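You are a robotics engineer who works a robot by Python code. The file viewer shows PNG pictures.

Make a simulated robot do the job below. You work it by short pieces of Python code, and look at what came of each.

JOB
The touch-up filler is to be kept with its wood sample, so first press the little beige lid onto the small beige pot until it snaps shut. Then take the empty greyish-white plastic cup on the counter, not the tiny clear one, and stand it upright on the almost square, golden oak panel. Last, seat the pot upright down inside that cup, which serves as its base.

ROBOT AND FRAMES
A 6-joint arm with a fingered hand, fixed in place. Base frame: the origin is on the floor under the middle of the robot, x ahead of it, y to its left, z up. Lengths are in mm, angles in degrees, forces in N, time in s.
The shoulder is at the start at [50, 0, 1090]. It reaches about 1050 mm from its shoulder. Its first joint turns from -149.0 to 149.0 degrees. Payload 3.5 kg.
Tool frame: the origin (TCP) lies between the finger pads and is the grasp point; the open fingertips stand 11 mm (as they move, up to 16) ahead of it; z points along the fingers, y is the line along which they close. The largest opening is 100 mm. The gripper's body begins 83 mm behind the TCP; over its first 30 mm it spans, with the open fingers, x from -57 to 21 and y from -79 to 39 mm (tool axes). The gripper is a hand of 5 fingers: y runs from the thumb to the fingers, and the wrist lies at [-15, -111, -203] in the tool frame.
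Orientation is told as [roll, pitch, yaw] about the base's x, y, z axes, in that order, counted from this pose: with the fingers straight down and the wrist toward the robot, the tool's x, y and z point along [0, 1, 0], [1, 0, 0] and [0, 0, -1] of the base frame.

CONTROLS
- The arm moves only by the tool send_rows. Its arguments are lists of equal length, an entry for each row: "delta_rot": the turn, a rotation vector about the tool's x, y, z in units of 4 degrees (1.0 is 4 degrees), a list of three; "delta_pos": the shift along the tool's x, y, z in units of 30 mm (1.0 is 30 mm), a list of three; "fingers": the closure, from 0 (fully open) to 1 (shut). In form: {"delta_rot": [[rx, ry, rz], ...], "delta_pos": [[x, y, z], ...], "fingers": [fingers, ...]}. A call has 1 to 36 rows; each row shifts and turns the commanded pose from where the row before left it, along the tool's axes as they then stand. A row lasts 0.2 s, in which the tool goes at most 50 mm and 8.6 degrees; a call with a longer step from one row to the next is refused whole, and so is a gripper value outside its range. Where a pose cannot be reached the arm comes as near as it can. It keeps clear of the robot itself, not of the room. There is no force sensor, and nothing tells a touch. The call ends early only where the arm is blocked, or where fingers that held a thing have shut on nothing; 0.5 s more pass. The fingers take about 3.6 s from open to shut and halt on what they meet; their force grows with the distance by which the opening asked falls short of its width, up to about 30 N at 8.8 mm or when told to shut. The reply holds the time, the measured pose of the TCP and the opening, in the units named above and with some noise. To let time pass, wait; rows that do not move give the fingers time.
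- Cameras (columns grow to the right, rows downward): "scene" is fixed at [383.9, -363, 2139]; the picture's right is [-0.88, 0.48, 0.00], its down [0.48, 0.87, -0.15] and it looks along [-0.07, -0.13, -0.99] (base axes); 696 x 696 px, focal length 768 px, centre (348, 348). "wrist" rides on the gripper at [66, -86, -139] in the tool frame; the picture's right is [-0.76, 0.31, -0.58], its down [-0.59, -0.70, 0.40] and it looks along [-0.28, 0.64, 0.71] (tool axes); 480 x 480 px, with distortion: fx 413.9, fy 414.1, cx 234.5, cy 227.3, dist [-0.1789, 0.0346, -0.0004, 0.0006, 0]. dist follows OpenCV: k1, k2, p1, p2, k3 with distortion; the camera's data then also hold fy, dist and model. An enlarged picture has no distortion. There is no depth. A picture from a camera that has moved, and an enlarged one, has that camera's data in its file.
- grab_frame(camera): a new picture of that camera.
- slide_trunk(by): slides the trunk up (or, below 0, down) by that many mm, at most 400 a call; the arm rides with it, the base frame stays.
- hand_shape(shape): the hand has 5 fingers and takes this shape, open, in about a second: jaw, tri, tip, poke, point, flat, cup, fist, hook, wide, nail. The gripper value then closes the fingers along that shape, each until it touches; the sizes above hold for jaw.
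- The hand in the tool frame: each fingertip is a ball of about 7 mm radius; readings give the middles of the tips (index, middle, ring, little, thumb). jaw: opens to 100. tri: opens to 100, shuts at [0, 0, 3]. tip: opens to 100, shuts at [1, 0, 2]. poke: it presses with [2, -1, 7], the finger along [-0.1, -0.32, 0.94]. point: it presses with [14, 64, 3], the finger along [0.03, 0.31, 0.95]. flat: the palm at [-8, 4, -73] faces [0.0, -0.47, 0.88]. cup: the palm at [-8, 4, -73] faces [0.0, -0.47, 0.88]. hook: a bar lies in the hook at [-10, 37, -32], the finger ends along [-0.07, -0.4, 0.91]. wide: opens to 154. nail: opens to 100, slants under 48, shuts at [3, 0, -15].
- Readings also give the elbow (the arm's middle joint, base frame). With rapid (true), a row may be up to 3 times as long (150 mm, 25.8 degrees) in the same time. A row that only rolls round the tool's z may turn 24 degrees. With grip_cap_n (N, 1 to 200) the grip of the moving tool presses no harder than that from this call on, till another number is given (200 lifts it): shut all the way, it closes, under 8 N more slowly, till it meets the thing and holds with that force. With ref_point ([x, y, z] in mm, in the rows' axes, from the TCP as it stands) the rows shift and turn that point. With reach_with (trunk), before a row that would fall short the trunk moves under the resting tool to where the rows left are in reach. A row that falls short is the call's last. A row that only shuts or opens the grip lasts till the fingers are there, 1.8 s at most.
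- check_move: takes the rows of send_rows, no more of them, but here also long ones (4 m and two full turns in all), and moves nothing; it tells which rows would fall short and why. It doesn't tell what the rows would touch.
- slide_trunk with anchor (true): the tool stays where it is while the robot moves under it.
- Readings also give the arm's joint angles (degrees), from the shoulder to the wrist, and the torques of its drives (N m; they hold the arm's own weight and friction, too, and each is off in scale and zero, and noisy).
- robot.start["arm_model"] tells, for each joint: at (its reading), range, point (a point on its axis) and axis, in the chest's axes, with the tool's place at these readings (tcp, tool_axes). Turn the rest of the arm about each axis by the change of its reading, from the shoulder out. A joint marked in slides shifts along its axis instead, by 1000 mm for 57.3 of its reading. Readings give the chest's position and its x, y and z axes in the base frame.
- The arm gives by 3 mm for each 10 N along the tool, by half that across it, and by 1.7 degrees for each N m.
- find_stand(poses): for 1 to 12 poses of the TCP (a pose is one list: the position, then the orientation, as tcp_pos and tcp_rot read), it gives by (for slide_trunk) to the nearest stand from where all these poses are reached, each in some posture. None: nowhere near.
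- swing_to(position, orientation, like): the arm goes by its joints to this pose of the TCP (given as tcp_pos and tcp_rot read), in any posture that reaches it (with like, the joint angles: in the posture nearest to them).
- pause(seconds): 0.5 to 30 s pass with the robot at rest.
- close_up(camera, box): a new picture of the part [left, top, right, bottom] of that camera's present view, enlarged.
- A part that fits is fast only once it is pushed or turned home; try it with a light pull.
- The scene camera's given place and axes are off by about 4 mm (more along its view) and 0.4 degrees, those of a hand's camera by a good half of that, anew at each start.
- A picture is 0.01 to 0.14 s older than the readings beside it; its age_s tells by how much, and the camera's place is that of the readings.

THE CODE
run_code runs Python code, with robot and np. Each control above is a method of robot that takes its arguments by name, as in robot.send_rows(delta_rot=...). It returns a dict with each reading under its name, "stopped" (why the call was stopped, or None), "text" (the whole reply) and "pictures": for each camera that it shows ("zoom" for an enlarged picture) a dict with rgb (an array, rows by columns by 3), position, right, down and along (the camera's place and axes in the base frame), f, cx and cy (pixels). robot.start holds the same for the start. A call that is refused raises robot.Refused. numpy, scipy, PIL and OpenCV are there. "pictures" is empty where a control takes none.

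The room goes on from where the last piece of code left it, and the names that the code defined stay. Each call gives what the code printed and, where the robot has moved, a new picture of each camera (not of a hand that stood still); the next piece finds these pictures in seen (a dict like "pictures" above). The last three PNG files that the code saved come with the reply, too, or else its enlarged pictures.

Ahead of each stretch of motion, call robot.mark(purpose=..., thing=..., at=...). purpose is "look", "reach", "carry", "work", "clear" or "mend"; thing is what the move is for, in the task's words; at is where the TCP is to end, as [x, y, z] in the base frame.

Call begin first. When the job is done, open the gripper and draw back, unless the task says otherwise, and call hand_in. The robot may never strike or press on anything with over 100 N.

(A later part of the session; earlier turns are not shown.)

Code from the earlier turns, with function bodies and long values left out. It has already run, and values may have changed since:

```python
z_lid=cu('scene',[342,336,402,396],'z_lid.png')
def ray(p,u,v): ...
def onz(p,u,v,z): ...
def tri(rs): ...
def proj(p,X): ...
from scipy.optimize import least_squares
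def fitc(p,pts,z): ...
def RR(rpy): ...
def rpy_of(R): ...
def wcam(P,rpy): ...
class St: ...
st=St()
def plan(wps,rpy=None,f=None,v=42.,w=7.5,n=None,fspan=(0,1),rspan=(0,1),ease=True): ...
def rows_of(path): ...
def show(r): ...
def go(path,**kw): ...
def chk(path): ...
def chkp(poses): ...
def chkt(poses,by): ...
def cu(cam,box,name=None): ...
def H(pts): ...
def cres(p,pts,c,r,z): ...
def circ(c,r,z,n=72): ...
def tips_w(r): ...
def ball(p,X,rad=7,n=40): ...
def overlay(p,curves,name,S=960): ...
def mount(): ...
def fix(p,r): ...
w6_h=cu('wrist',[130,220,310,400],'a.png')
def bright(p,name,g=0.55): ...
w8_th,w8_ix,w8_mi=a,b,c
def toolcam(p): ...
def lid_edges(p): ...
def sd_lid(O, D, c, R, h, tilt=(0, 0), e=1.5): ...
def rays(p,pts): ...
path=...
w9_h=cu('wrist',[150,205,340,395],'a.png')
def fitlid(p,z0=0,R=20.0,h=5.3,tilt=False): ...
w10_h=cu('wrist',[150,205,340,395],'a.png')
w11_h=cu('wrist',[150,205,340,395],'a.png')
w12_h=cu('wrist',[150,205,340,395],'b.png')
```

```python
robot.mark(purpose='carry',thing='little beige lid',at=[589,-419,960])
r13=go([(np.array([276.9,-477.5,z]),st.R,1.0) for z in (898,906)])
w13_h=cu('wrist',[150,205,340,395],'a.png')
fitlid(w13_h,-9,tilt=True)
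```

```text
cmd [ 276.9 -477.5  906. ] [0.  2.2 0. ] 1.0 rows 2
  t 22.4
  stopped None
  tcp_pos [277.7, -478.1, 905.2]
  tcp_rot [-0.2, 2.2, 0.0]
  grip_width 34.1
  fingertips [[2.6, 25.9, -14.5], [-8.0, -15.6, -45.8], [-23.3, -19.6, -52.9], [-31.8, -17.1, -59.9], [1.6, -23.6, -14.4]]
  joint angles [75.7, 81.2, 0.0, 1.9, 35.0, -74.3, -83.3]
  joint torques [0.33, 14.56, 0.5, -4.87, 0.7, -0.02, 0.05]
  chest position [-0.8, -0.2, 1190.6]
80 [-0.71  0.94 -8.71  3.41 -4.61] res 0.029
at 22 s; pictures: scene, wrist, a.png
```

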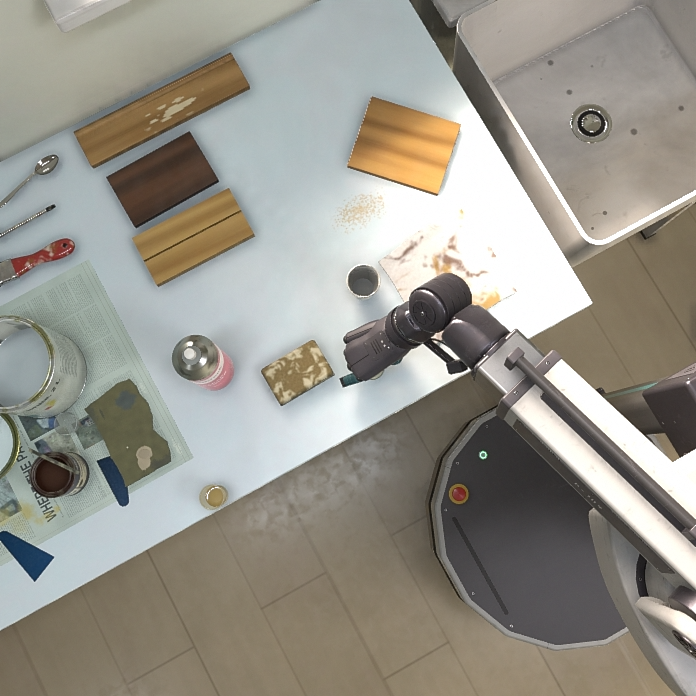

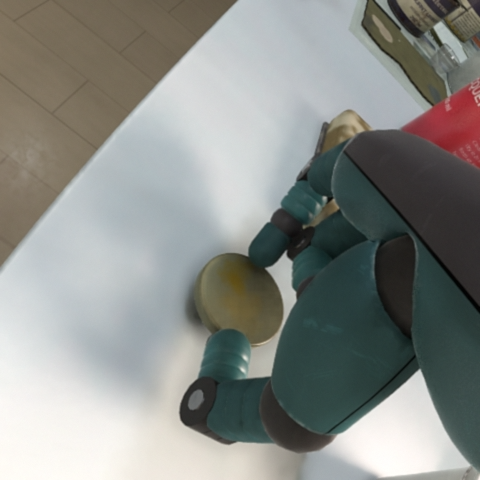

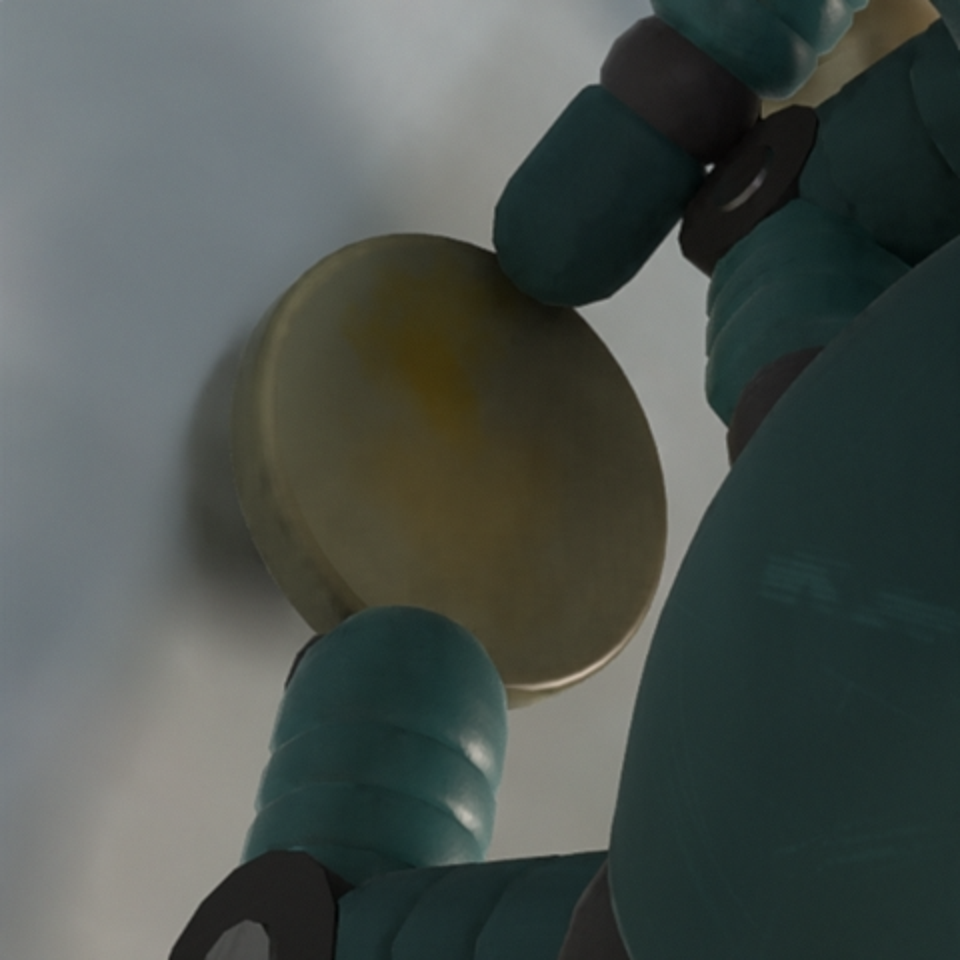

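```python
a=cu('wrist',[150,205,340,395]);fitlid(a,-9,tilt=True)
r14=robot.pause(seconds=1.0);show(r14)
w14_h=cu('wrist',[150,205,340,395],'a.png')
fitlid(w14_h,-9,tilt=True)
w14_l=cu('wrist',[180,240,300,360]);bright(w14_l,'b.png',.7)
fitlid(w14_l,-9,tilt=True)
```

```text
81 [-0.73  0.98 -8.66  3.44 -4.7 ] res 0.036
  t 23.4
  stopped None
  tcp_pos [277.8, -478.1, 905.1]
  tcp_rot [-0.2, 2.2, 0.0]
  grip_width 34.1
  fingertips [[2.6, 25.9, -14.5], [-8.0, -15.6, -45.8], [-23.3, -19.6, -52.9], [-31.8, -17.1, -59.9], [1.6, -23.6, -14.4]]
  joint angles [75.6, 81.2, 0.0, 1.9, 35.0, -74.3, -83.3]
  joint torques [-0.07, 14.49, 0.42, -5.28, 0.63, 0.04, 0.06]
  chest position [-0.8, -0.2, 1190.6]
82 [-0.72  1.13 -8.5   3.44 -4.73] res 0.047
78 [-0.59  0.94 -8.74  3.42 -4.75] res 0.023
at 23 s; pictures: scene, wrist, a.png, b.png
```

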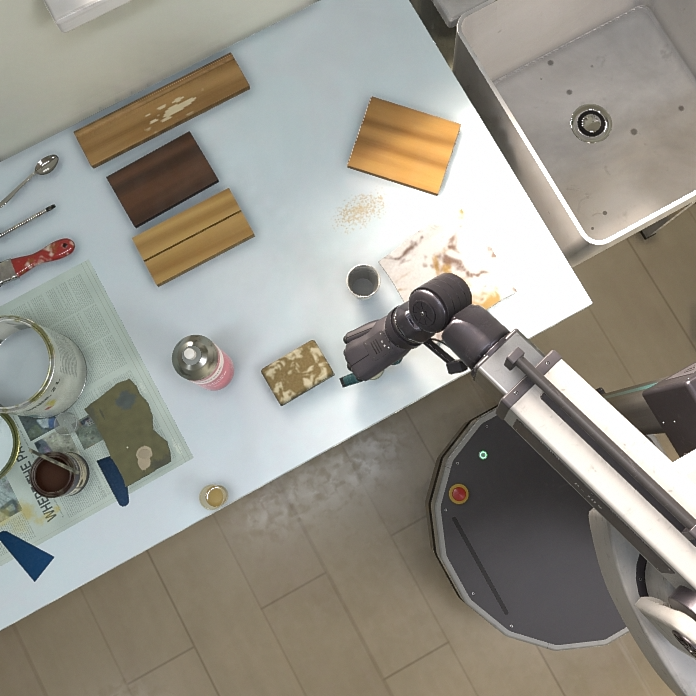

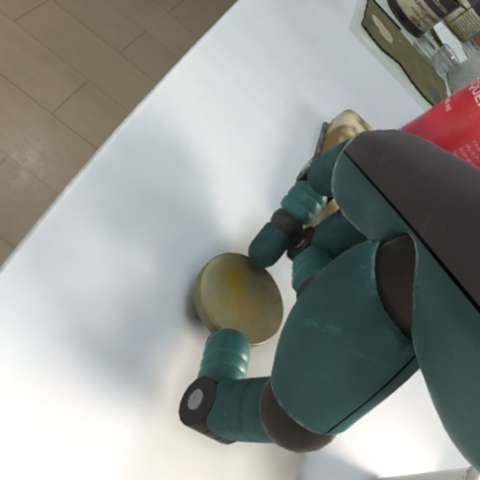

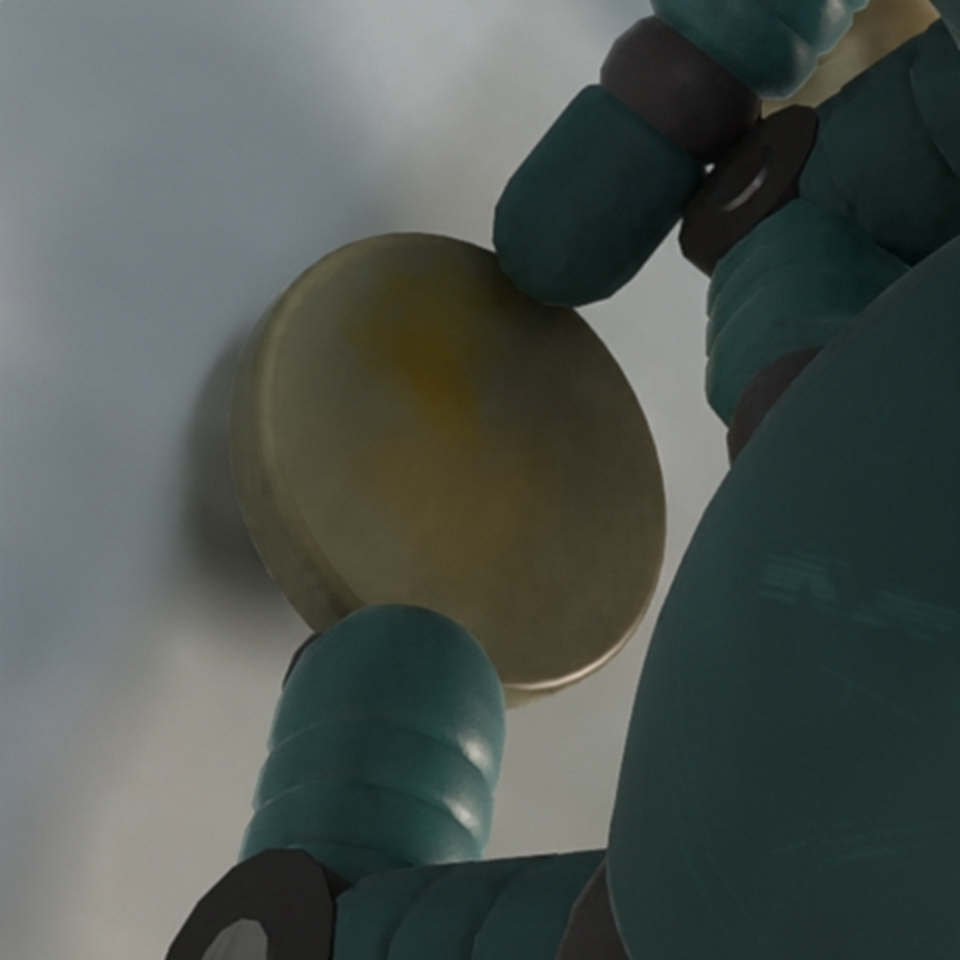

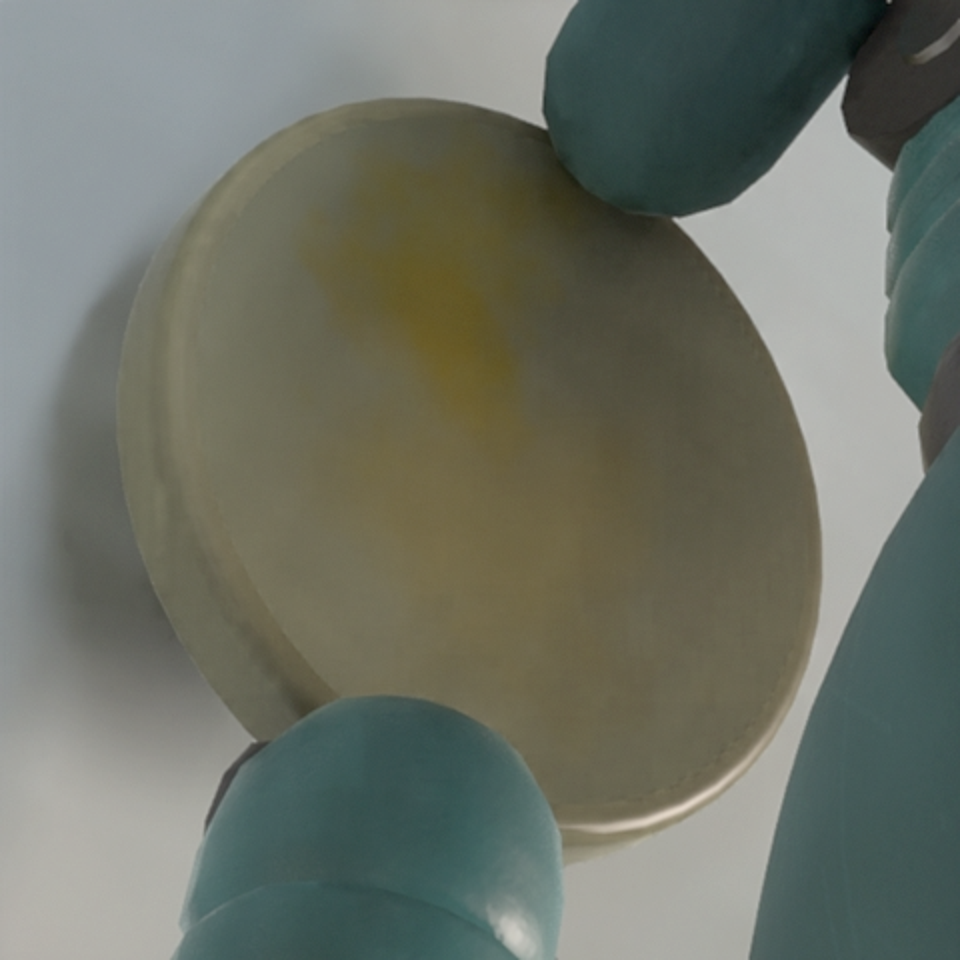

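```python
robot.mark(purpose='carry',thing='little beige lid',at=[589,-419,955])
p=plan([[283,-476,935],[400,-456,972],[535,-429,978]],rpy=[4.8,-3.2,0],v=34)
c=robot.check_move(**rows_of(p))['text'];print(c)
if c.startswith('every row'):
    r15=go(p)
    w15_l=cu('wrist',[180,240,300,360]);bright(w15_l,'a.png',.7)
    fitlid(w15_l,-9,tilt=True)
    w15=robot.grab_frame(camera='wrist')['pictures']['wrist']
    c=proj(fix(w15,r15),[590,-419,935])[0];print(c)
    w15_p=cu('wrist',[int(c[0]-65),int(c[1]-65),int(c[0]+65),int(c[1]+65)],'b.png')
```

```text
every row is in reach
fingertips at the last pose, as now bent (base frame): [[560.0, -429.0, 992.0], [519.0, -441.0, 1021.0], [514.0, -457.0, 1027.0], [516.0, -466.0, 1034.0], [512.0, -429.0, 991.0]]
cmd [ 535. -429.  978.] [ 4.8 -3.2 -0. ] 1.0 rows 11
  t 24.5
  stopped stopped in row 4: the held thing left the tool; the commanded pose is now the measured one
  tcp_pos [333.1, -467.5, 958.5]
  tcp_rot [1.4, 0.7, 0.0]
  grip_width 20.1
  fingertips [[3.2, 16.7, -13.8], [-7.4, -12.6, -33.2], [-23.8, -18.2, -41.5], [-32.6, -15.4, -49.9], [3.5, -17.0, -15.1]]
  joint angles [70.2, 87.0, 0.0, 2.2, 35.2, -77.0, -74.7]
  joint torques [0.73, 14.3, 0.33, -2.07, 0.67, 0.19, 0.08]
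  chest position [-0.4, -0.2, 1190.6]
t: 24.5
tcp_pos: [333.1, -467.5, 958.5]
tcp_rot: [1.4, 0.7, 0.0]
grip_width: 20.1
shape: nail
fingertips: [[3.2, 16.7, -13.8], [-7.4, -12.6, -33.2], [-23.8, -18.2, -41.5], [-32.6, -15.4, -49.9], [3.5, -17.0, -15.1]]
joint angles: [70.2, 87.0, 0.0, 2.2, 35.2, -77.0, -74.7]
joint torques: [0.73, 14.3, 0.33, -2.07, 0.67, 0.19, 0.08]
elbow: [190.0, -393.0, 1167.9]
joints allow a turn about the tool's z of: [20.0, -70.0]
trunk travel left (down, up): [-686.0, 24.0]
chest position: [-0.4, -0.2, 1190.6]
chest axes: [[1.0, -0.0002, 0.0012], [0.0002, 1.0, 0.0004], [-0.0012, -0.0004, 1.0]]
stopped in row 4: the held thing left the tool; the commanded pose is now the measured one
13 [ 5.16 -6.76 -1.84  0.36  0.61] res 2.631
[264.13  31.8 ]
Traceback (most recent call last):
  File "code28", line 11, in <module>
    w15_p=cu('wrist',[int(c[0]-65),int(c[1]-65),int(c[0]+65),int(c[1]+65)],'b.png')
  File "code10", line 3, in cu
    r=robot.close_up(camera=cam,box=box)
Refused: -33 is not a number from 0 to 480
at 25 s; pictures: scene, wrist, a.png
```

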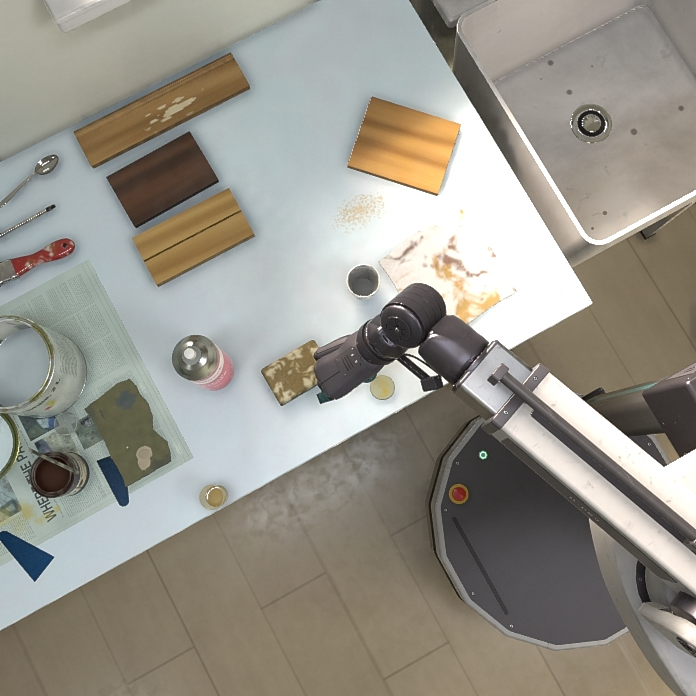

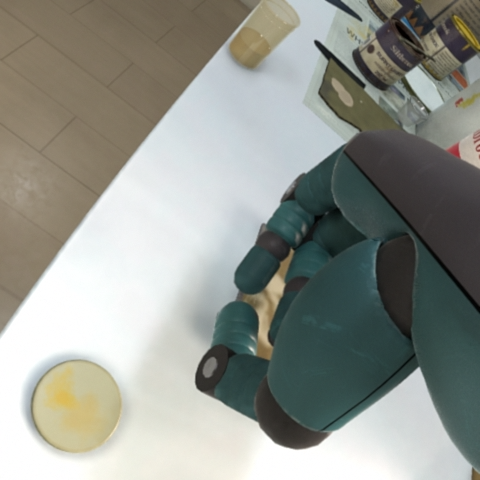

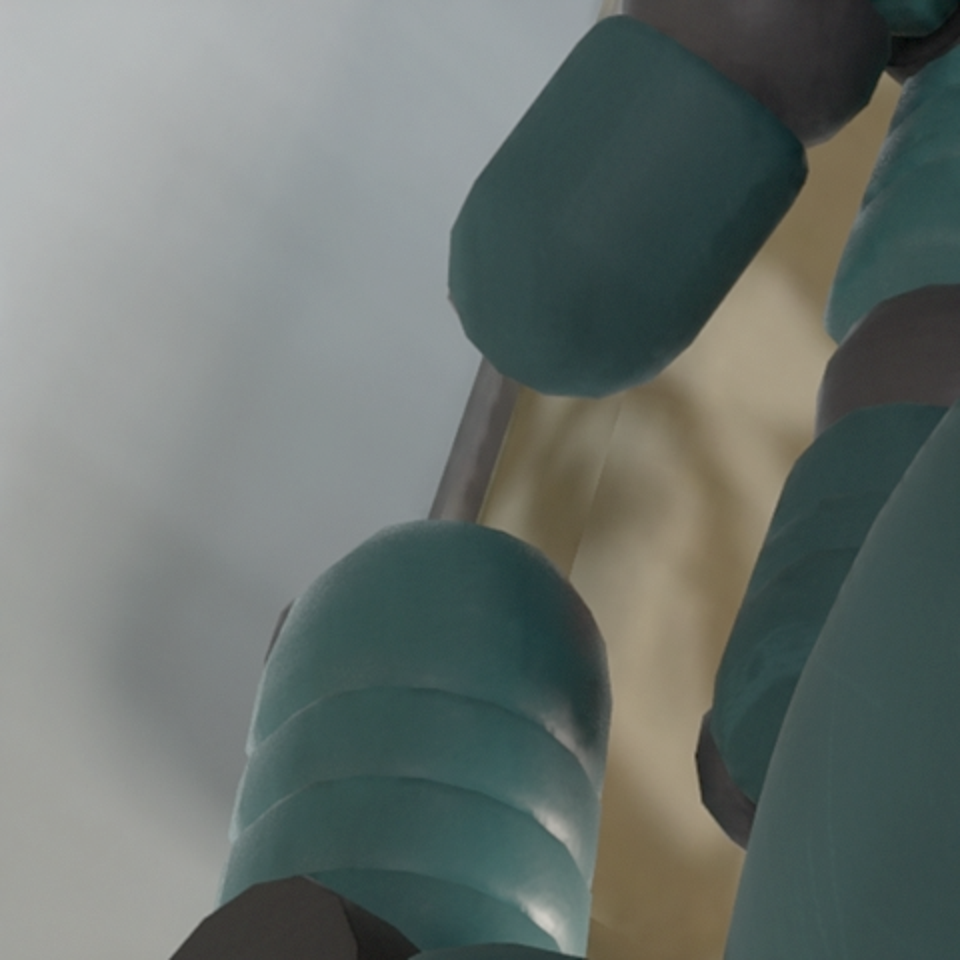

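```python
st.P=np.array(r15['tcp_pos']);st.R=RR(r15['tcp_rot']);st.f=0.8
w15_l=cu('wrist',[15,345,135,465],'a.png')
pts=lid_edges(w15_l);O,D=rays(w15_l,pts)
o=least_squares(lambda x:sd_lid(O,D,x[:3],20,5.3,x[3:]),[26,-55,54,.1,.1],loss='soft_l1',f_scale=0.1)
print(len(pts),o.x,np.median(abs(o.fun)),'world',st.P+st.R@o.x[:3])
sl=cu('scene',[352,357,412,417],'b.png')
pts=lid_edges(sl);print('scene lid',fitc(sl,pts,907),'first',fitc(z_lid,lid_edges(z_lid),907))
def tp(p,u,v,z):
    o,d=ray(toolcam(p),u/2,v/2);return o+d*(z-o[2])/d[2]
for b in (6,7.5,9,10.5):
    print(b,'r12 index',tp(w12_h,573,223,-11.3-b),'thumb',tp(w12_h,393,732,-9.8-b),'| r11',tp(w11_h,593,181,-10.8-b),tp(w11_h,352,825,-8.8-b))
    print('   tri r6',tp(w6_h,513,203,7.2-b),tp(w6_h,661,323,7.2-b),tp(w6_h,412,745,7.2-b))
def tx(p,u,v,x):
    o,d=ray(toolcam(p),u/2,v/2);return o+d*(x-o[0])/d[0]
print('index tip/DIP',tx(w8_ix,265,700,0),tx(w8_ix,462,465,0),'thumb tip/IP',tx(w8_th,425,250,0),tx(w8_th,258,640,9.5))
w15_p=cu('wrist',[222,0,307,85],'c.png')
```

```text
120 [ 23.57 -52.39  54.71   1.99  -0.85] 0.046753488635459806 world [ 280.06 -442.6   905.03]
scene lid (array([ 276.97, -442.94]), np.float64(40.35), 0.11) first (array([ 274.89, -480.68]), np.float64(40.45), 0.07)
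6 r12 index [  0.05  24.1  -17.3 ] thumb [ -0.56 -24.53 -15.8 ] | r11 [ -0.73  30.03 -16.8 ] [ -0.46 -31.65 -14.8 ]
   tri r6 [ 7.37 21.97  1.2 ] [-10.41  20.99   1.2 ] [ -2.19 -24.62   1.2 ]
7.5 r12 index [  0.86  22.76 -18.8 ] thumb [  0.24 -25.26 -17.3 ] | r11 [  0.08  28.61 -18.3 ] [  0.33 -32.3  -16.3 ]
   tri r6 [ 7.99 20.82 -0.3 ] [-9.6  19.85 -0.3 ] [ -1.47 -25.27  -0.3 ]
9 r12 index [  1.66  21.41 -20.3 ] thumb [  1.04 -26.   -18.8 ] | r11 [  0.89  27.2  -19.8 ] [  1.13 -32.95 -17.8 ]
   tri r6 [ 8.61 19.67 -1.8 ] [-8.79 18.72 -1.8 ] [ -0.75 -25.92  -1.8 ]
10.5 r12 index [  2.46  20.06 -21.8 ] thumb [  1.84 -26.74 -20.3 ] | r11 [  1.7   25.78 -21.3 ] [  1.92 -33.59 -19.3 ]
   tri r6 [ 9.23 18.53 -3.3 ] [-7.98 17.58 -3.3 ] [ -0.03 -26.57  -3.3 ]
index tip/DIP [  0.    27.47 -16.61] [  0.    37.69 -27.99] thumb tip/IP [  0.   -34.61 -15.47] [  9.5  -57.26 -31.22]
at 25 s; pictures: a.png, b.png, c.png
```

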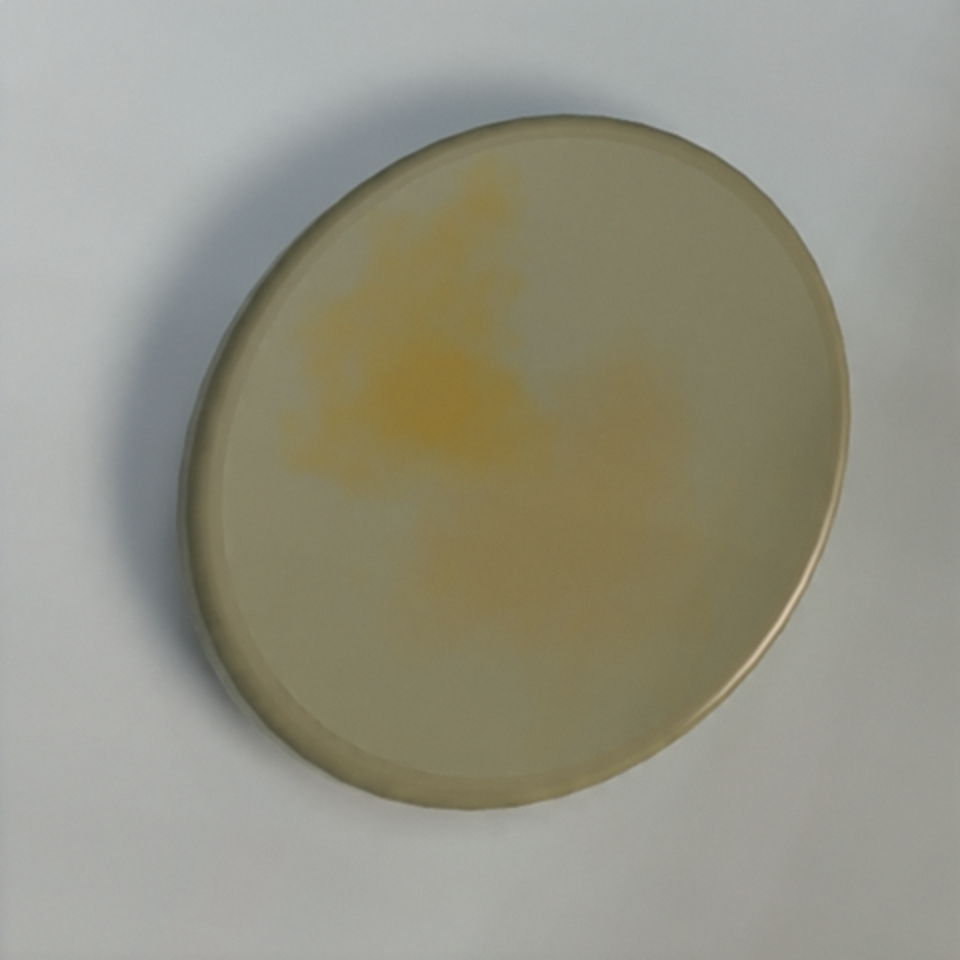

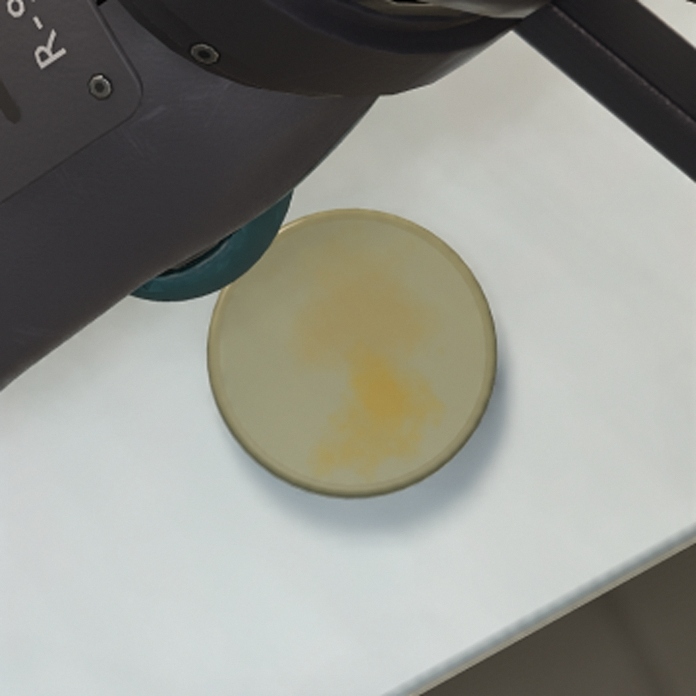

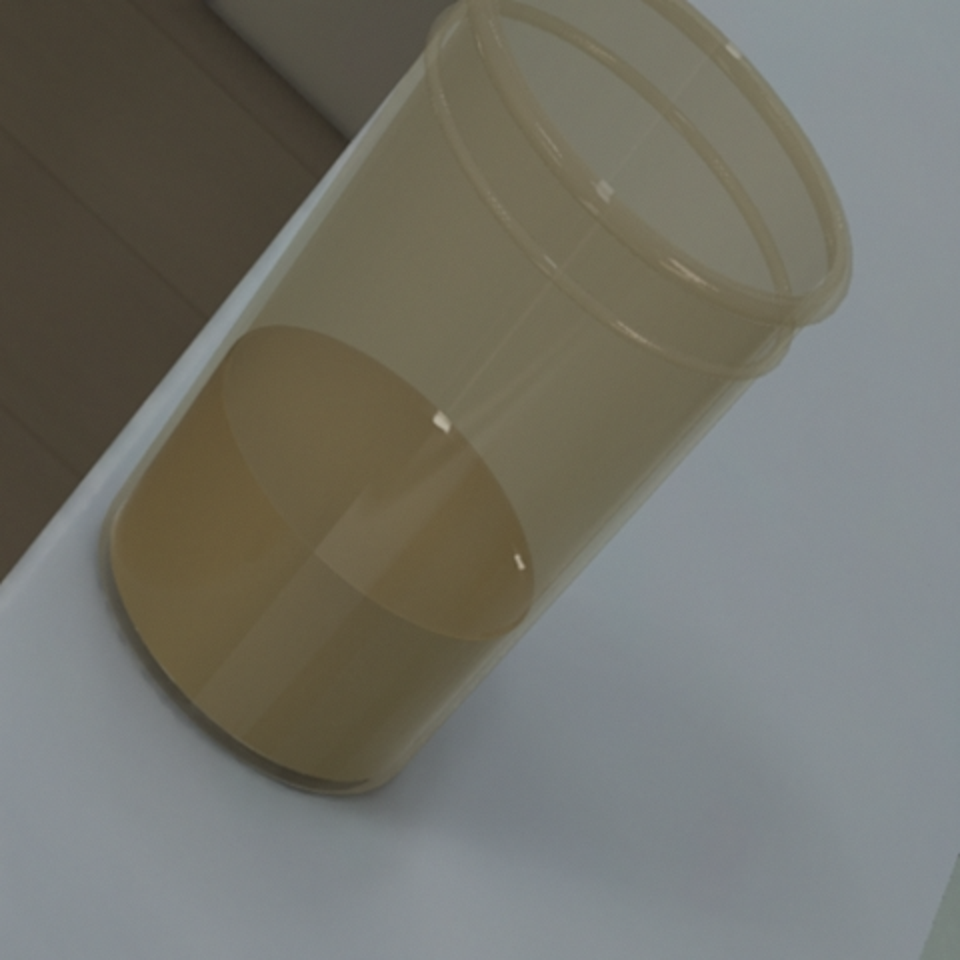

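```python
for uv in [(412,695),(696,538),(395,695),(696,526)]: print(onz(sl,*uv,902))
for uv in [(0,336),(100,205),(200,70)]: print('wrist edge',onz(fix(w15,r15),*uv,905))
def RY(yaw,pitch=0,roll=0): return RR([roll,pitch,yaw])
for yaw in (45,60,70,80):
    path=[(np.array(p,float),RY(y,pt),.52) for p,y,pt in (([305,-455,945],yaw/2,1),([280,-442,920],yaw,1),([280,-442,894],yaw,1),([285,-414,892],yaw,6),([290,-425,905],yaw,6),([340,-450,915],yaw*.6,6),([420,-450,930],10,6),([535,-432,975],0,6))]
    print(yaw,robot.check_move(**rows_of(path))['text'].split('\n')[0])
```

```text
[ 292.4  -397.78  902.  ]
[ 247.2 -397.8  902. ]
[ 294.46 -398.91  902.  ]
[ 246.38 -399.25  902.  ]
wrist edge [ 289.06 -398.38  905.  ]
wrist edge [ 374.08 -400.79  905.  ]
wrist edge [ 528.43 -397.54  905.  ]
45 every row is in reach
60 every row is in reach
70 every row is in reach
80 every row is in reach
at 25 s; pictures: scene, wrist
```

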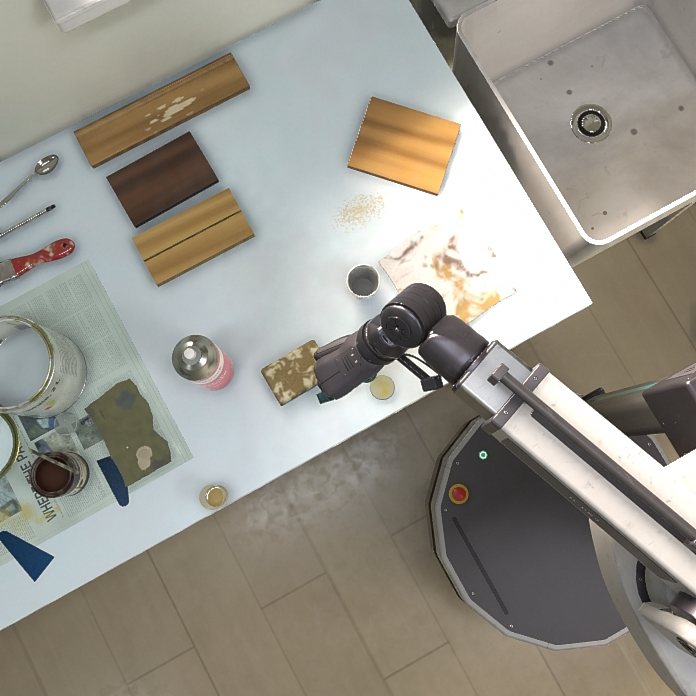

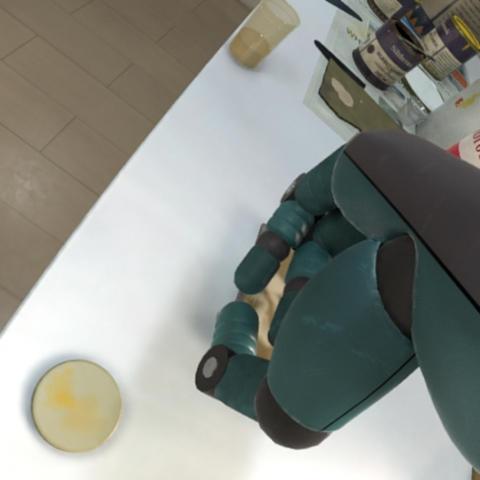

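```python
robot.mark(purpose='mend',thing='little beige lid',at=[282.5,-443,895])
r16=go(plan([[292,-448,936],[282.5,-442.8,908]],rpy=[0,1,65],f=0.52,fspan=(0,0.6),w=8.2),grip_cap_n=3)
w16_h=cu('wrist',[140,205,330,395],'a.png')
x16=fitlid(w16_h,3,tilt=True)
print(np.array(r16['tcp_pos'])+RR(r16['tcp_rot'])@x16[:3])
```

```text
cmd [ 282.5 -442.8  908. ] [-0.  1. 65.] 0.52 rows 10
  t 27.6
  stopped None
  tcp_pos [282.6, -443.2, 907.7]
  tcp_rot [0.1, 1.0, 64.9]
  grip_width 47.7
  fingertips [[1.1, 30.6, -14.1], [-8.4, -12.2, -31.4], [-23.8, -18.2, -41.5], [-32.6, -15.4, -49.9], [2.2, -30.5, -13.1]]
  joint angles [69.7, 82.5, 0.0, 6.2, 25.9, -107.7, -132.1]
  joint torques [0.73, 16.39, 0.25, -3.85, 0.54, -0.71, 0.0]
  chest position [-0.6, -0.3, 1190.6]
108 [-0.12 -1.66  3.74 -1.09 -0.04] res 0.018
[ 281.97 -444.82  903.98]
at 28 s; pictures: scene, wrist, a.png
```

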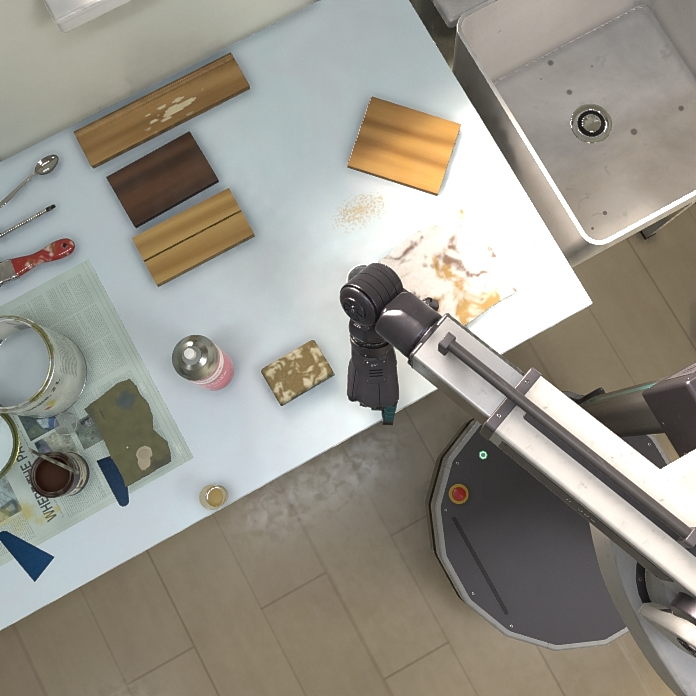

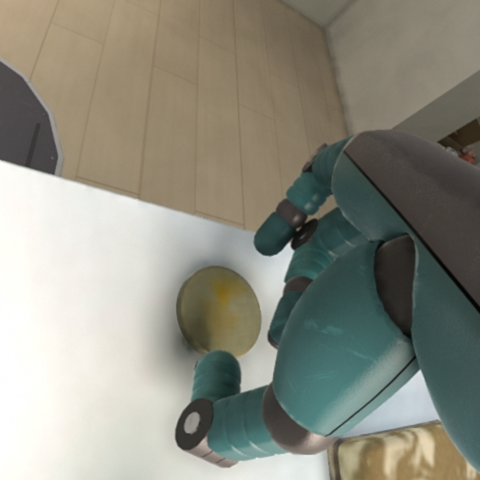

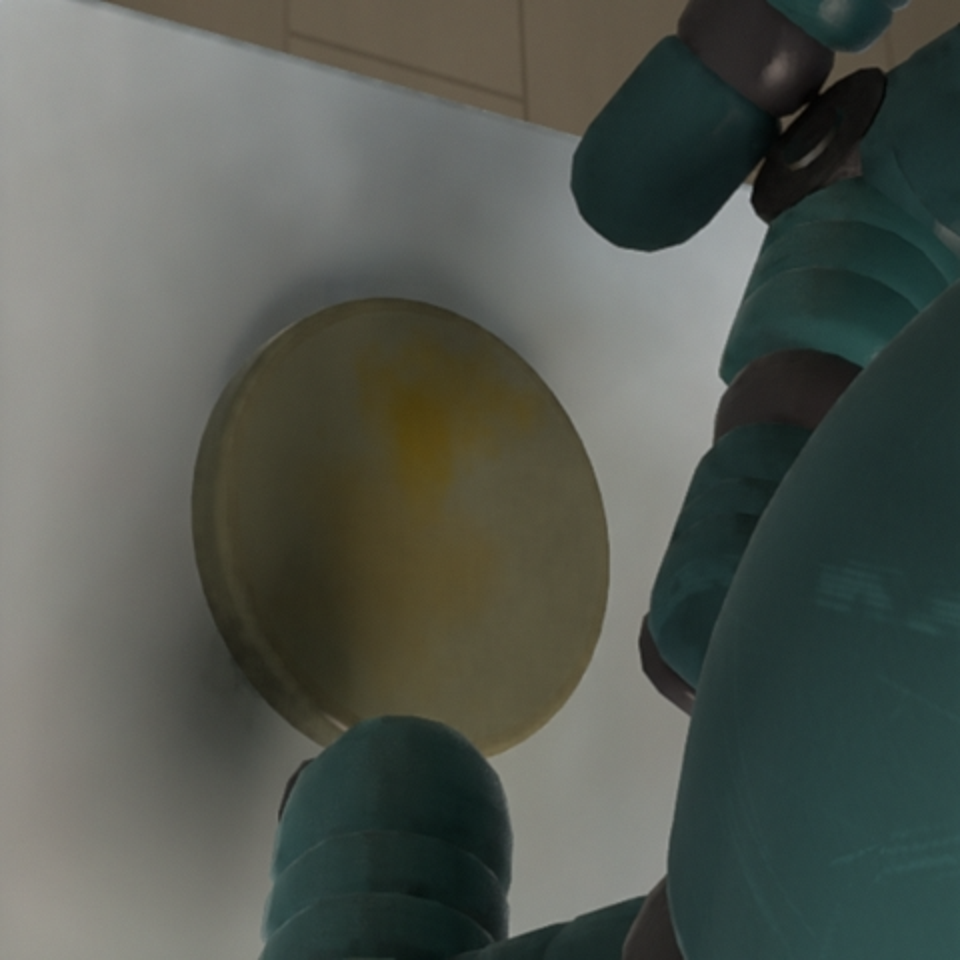

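```python
for uv in [(95,2),(330,66),(575,134)]: print('edge',onz(fix(w16_h,r16),uv[0]/2,uv[1]/2,904))
R=st.R
path=[(np.array(p,float),R,f) for p,f in (([283.1,-443.1,902],.52),([283.3,-443.2,897],.52),([283.3,-443.2,895.0],.52),([283.3,-443.2,894.3],.58),([283.3,-443.2,894.3],.66))]
r17=go(path,grip_cap_n=3)
w17_h=cu('wrist',[150,205,340,395],'a.png')
x17=fitlid(w17_h,-9,tilt=True)
```

```text
edge [ 251.25 -400.98  904.  ]
edge [ 275.41 -400.81  904.  ]
edge [ 304.58 -400.76  904.  ]
cmd [ 283.3 -443.2  894.3] [-0.  1. 65.] 0.66 rows 5
  t 29.5
  stopped None
  tcp_pos [284.9, -443.8, 894.9]
  tcp_rot [-0.2, 0.9, 64.8]
  grip_width 38.7
  fingertips [[2.1, 26.4, -13.1], [-8.5, -13.4, -36.2], [-23.2, -16.5, -42.6], [-32.9, -16.5, -50.9], [1.5, -26.0, -13.6]]
  joint angles [69.7, 81.1, 0.0, 6.3, 25.9, -106.4, -132.8]
  joint torques [-0.35, 15.66, -0.19, -4.84, 0.47, -0.65, 0.02]
  chest position [-0.7, -0.3, 1190.6]
89 [ 1.1  -1.58 -9.82 -0.91  0.26] res 0.025
at 30 s; pictures: scene, wrist, a.png
```

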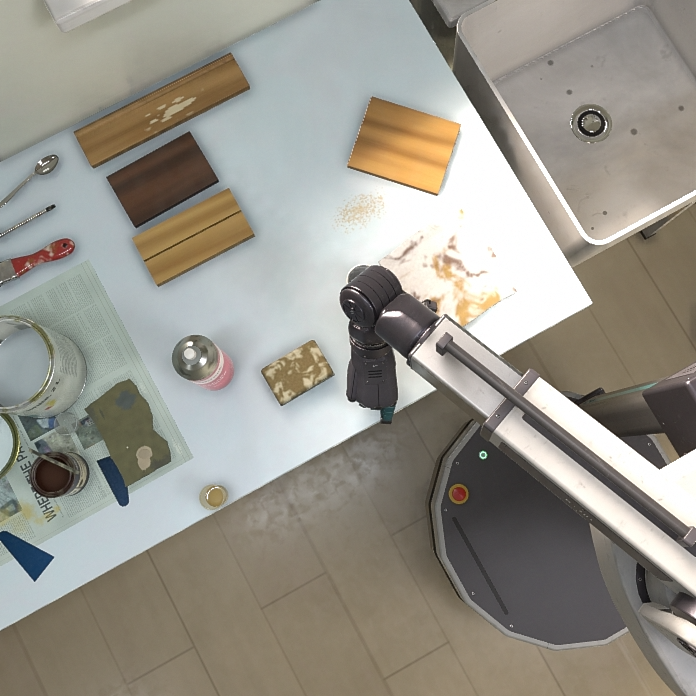

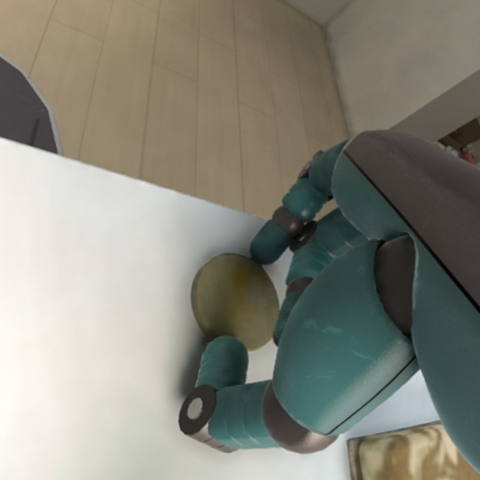

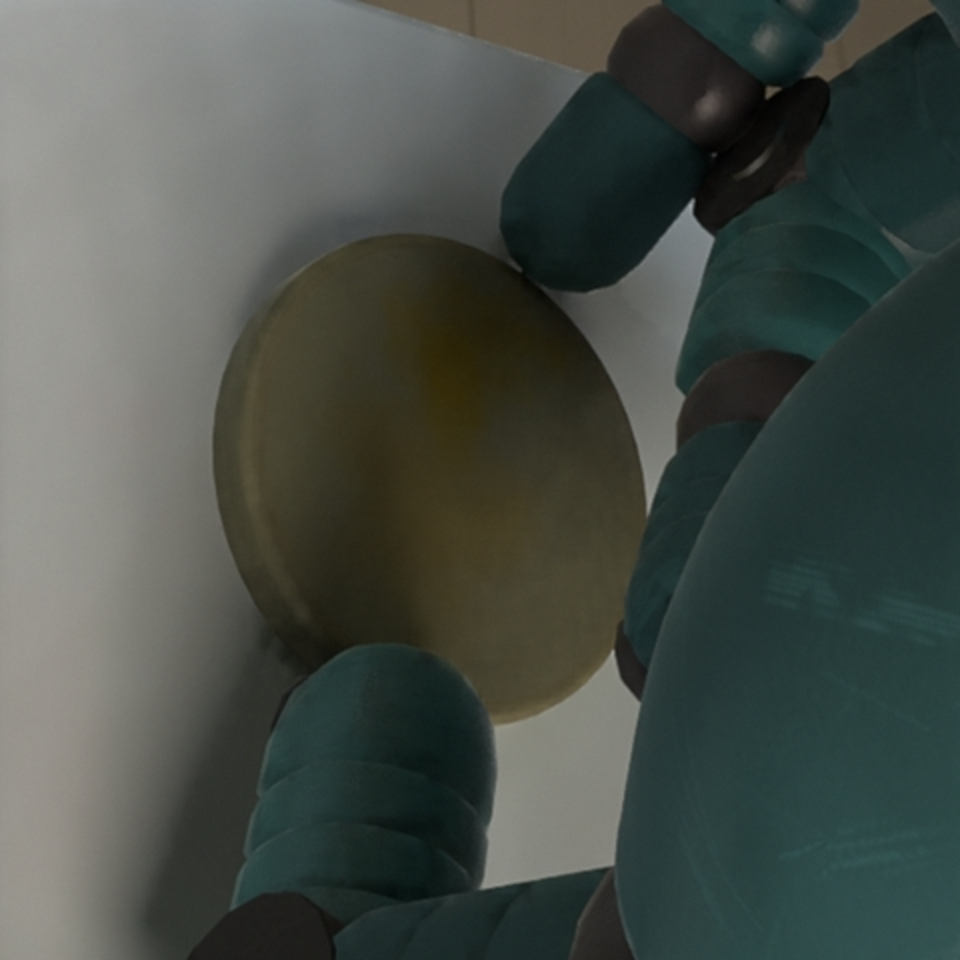

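```python
robot.mark(purpose='mend',thing='little beige lid',at=[297,-415,894])
r18=go(plan([[283.3+13.2,-443.2+28.3,894.0]],v=7.5))
w18_h=cu('wrist',[150,205,340,395],'a.png')
```

```text
cmd [ 296.5 -414.9  894. ] [-0.  1. 65.] 0.66 rows 7
  t 31.3
  stopped None
  tcp_pos [294.8, -415.1, 894.9]
  tcp_rot [-0.2, 0.9, 64.8]
  grip_width 35.8
  fingertips [[1.4, 25.0, -14.2], [-8.7, -14.9, -39.9], [-22.8, -17.4, -48.4], [-31.8, -17.4, -55.3], [1.5, -25.2, -15.1]]
  joint angles [67.5, 80.8, 0.0, 5.1, 26.8, -105.2, -130.9]
  joint torques [0.2, 14.17, 0.09, -5.03, 0.51, -0.58, 0.07]
  chest position [-0.7, -0.2, 1190.6]
at 31 s; pictures: scene, wrist, a.png
```

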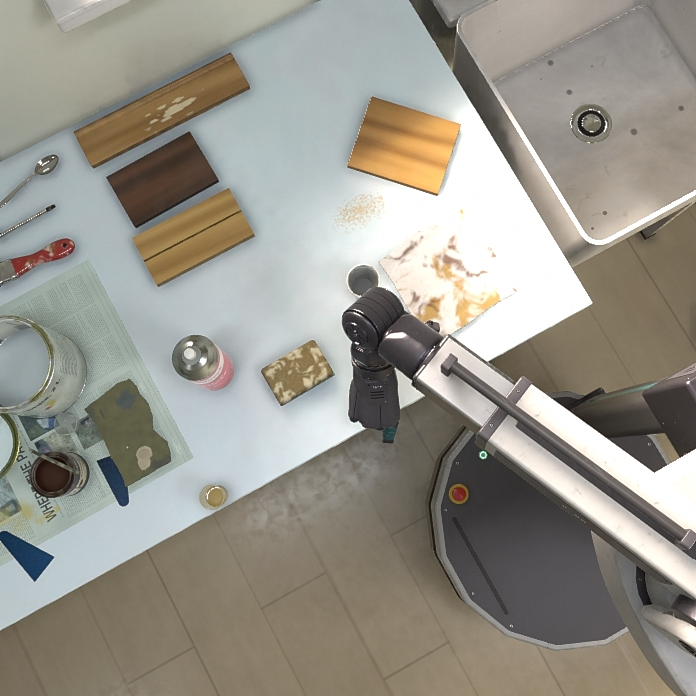

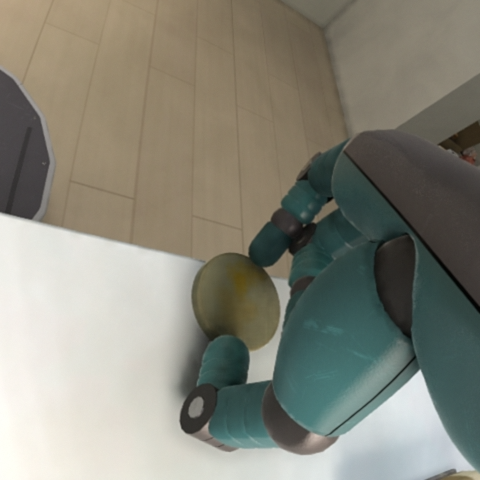

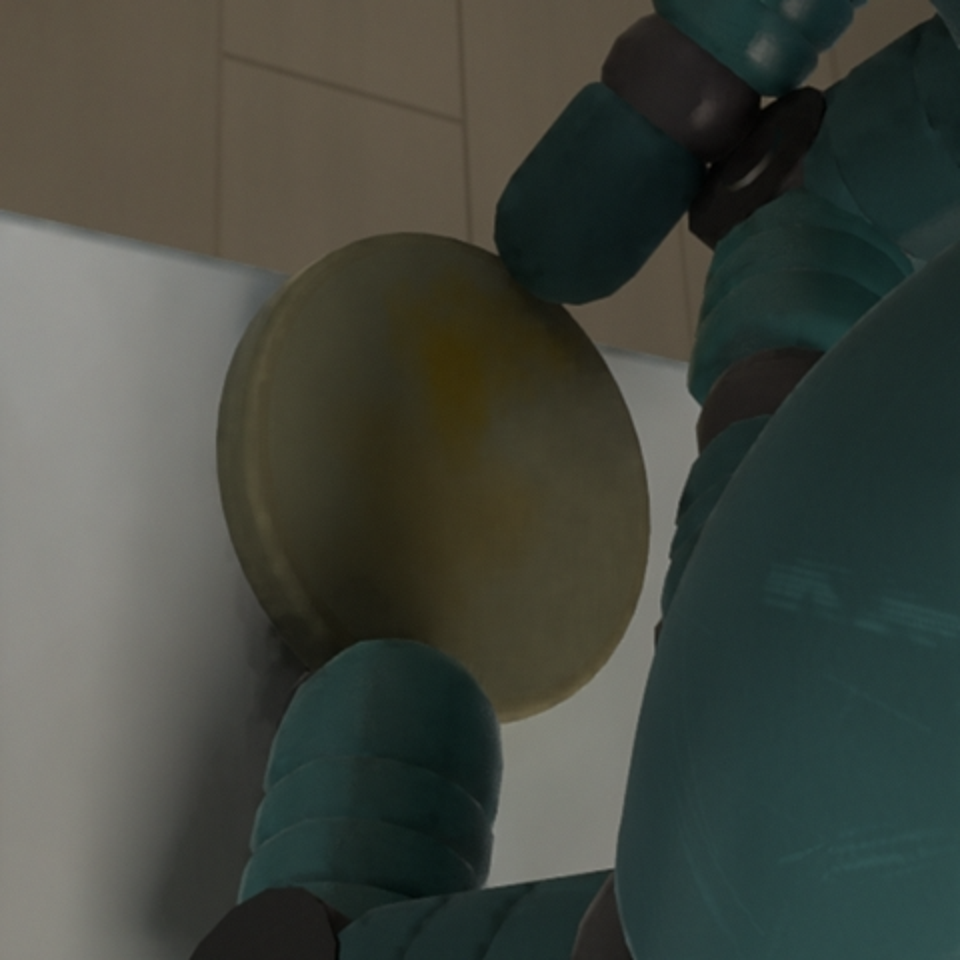

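```python
piv=np.array([1.5,-24,-7.]);Pp=st.P+st.R@piv
def about(pitch,dz=0,f=0.59):
    R=RR([0,pitch,65]);return (Pp-R@piv+[0,0,dz],R,f)
r19=go([about(1.2,0,.59),about(3,0,.59),about(5,-0.1,.59),about(6,-0.4,.59),about(6,-0.4,.66),about(6,-0.4,.66),about(6,-0.4,.66)],grip_cap_n=3)
w19_h=cu('wrist',[150,205,340,395],'a.png')
w19_l=cu('wrist',[178,240,298,360]);bright(w19_l,'b.png',.7)
```

```text
cmd [ 296.19 -415.57  891.55] [-0.  6. 65.] 0.66 rows 7
  t 33.3
  stopped None
  tcp_pos [295.3, -415.1, 892.9]
  tcp_rot [0.1, 5.9, 64.9]
  grip_width 37.0
  fingertips [[2.2, 25.7, -14.5], [-8.8, -13.7, -40.6], [-22.8, -17.4, -48.4], [-32.3, -16.0, -55.7], [2.3, -26.7, -14.1]]
  joint angles [66.1, 81.2, 0.0, 4.4, 23.4, -101.9, -130.3]
  joint torques [0.28, 14.53, 0.52, -4.67, 0.42, -0.52, 0.03]
  chest position [-0.6, -0.2, 1190.6]
at 33 s; pictures: scene, wrist, a.png, b.png
```

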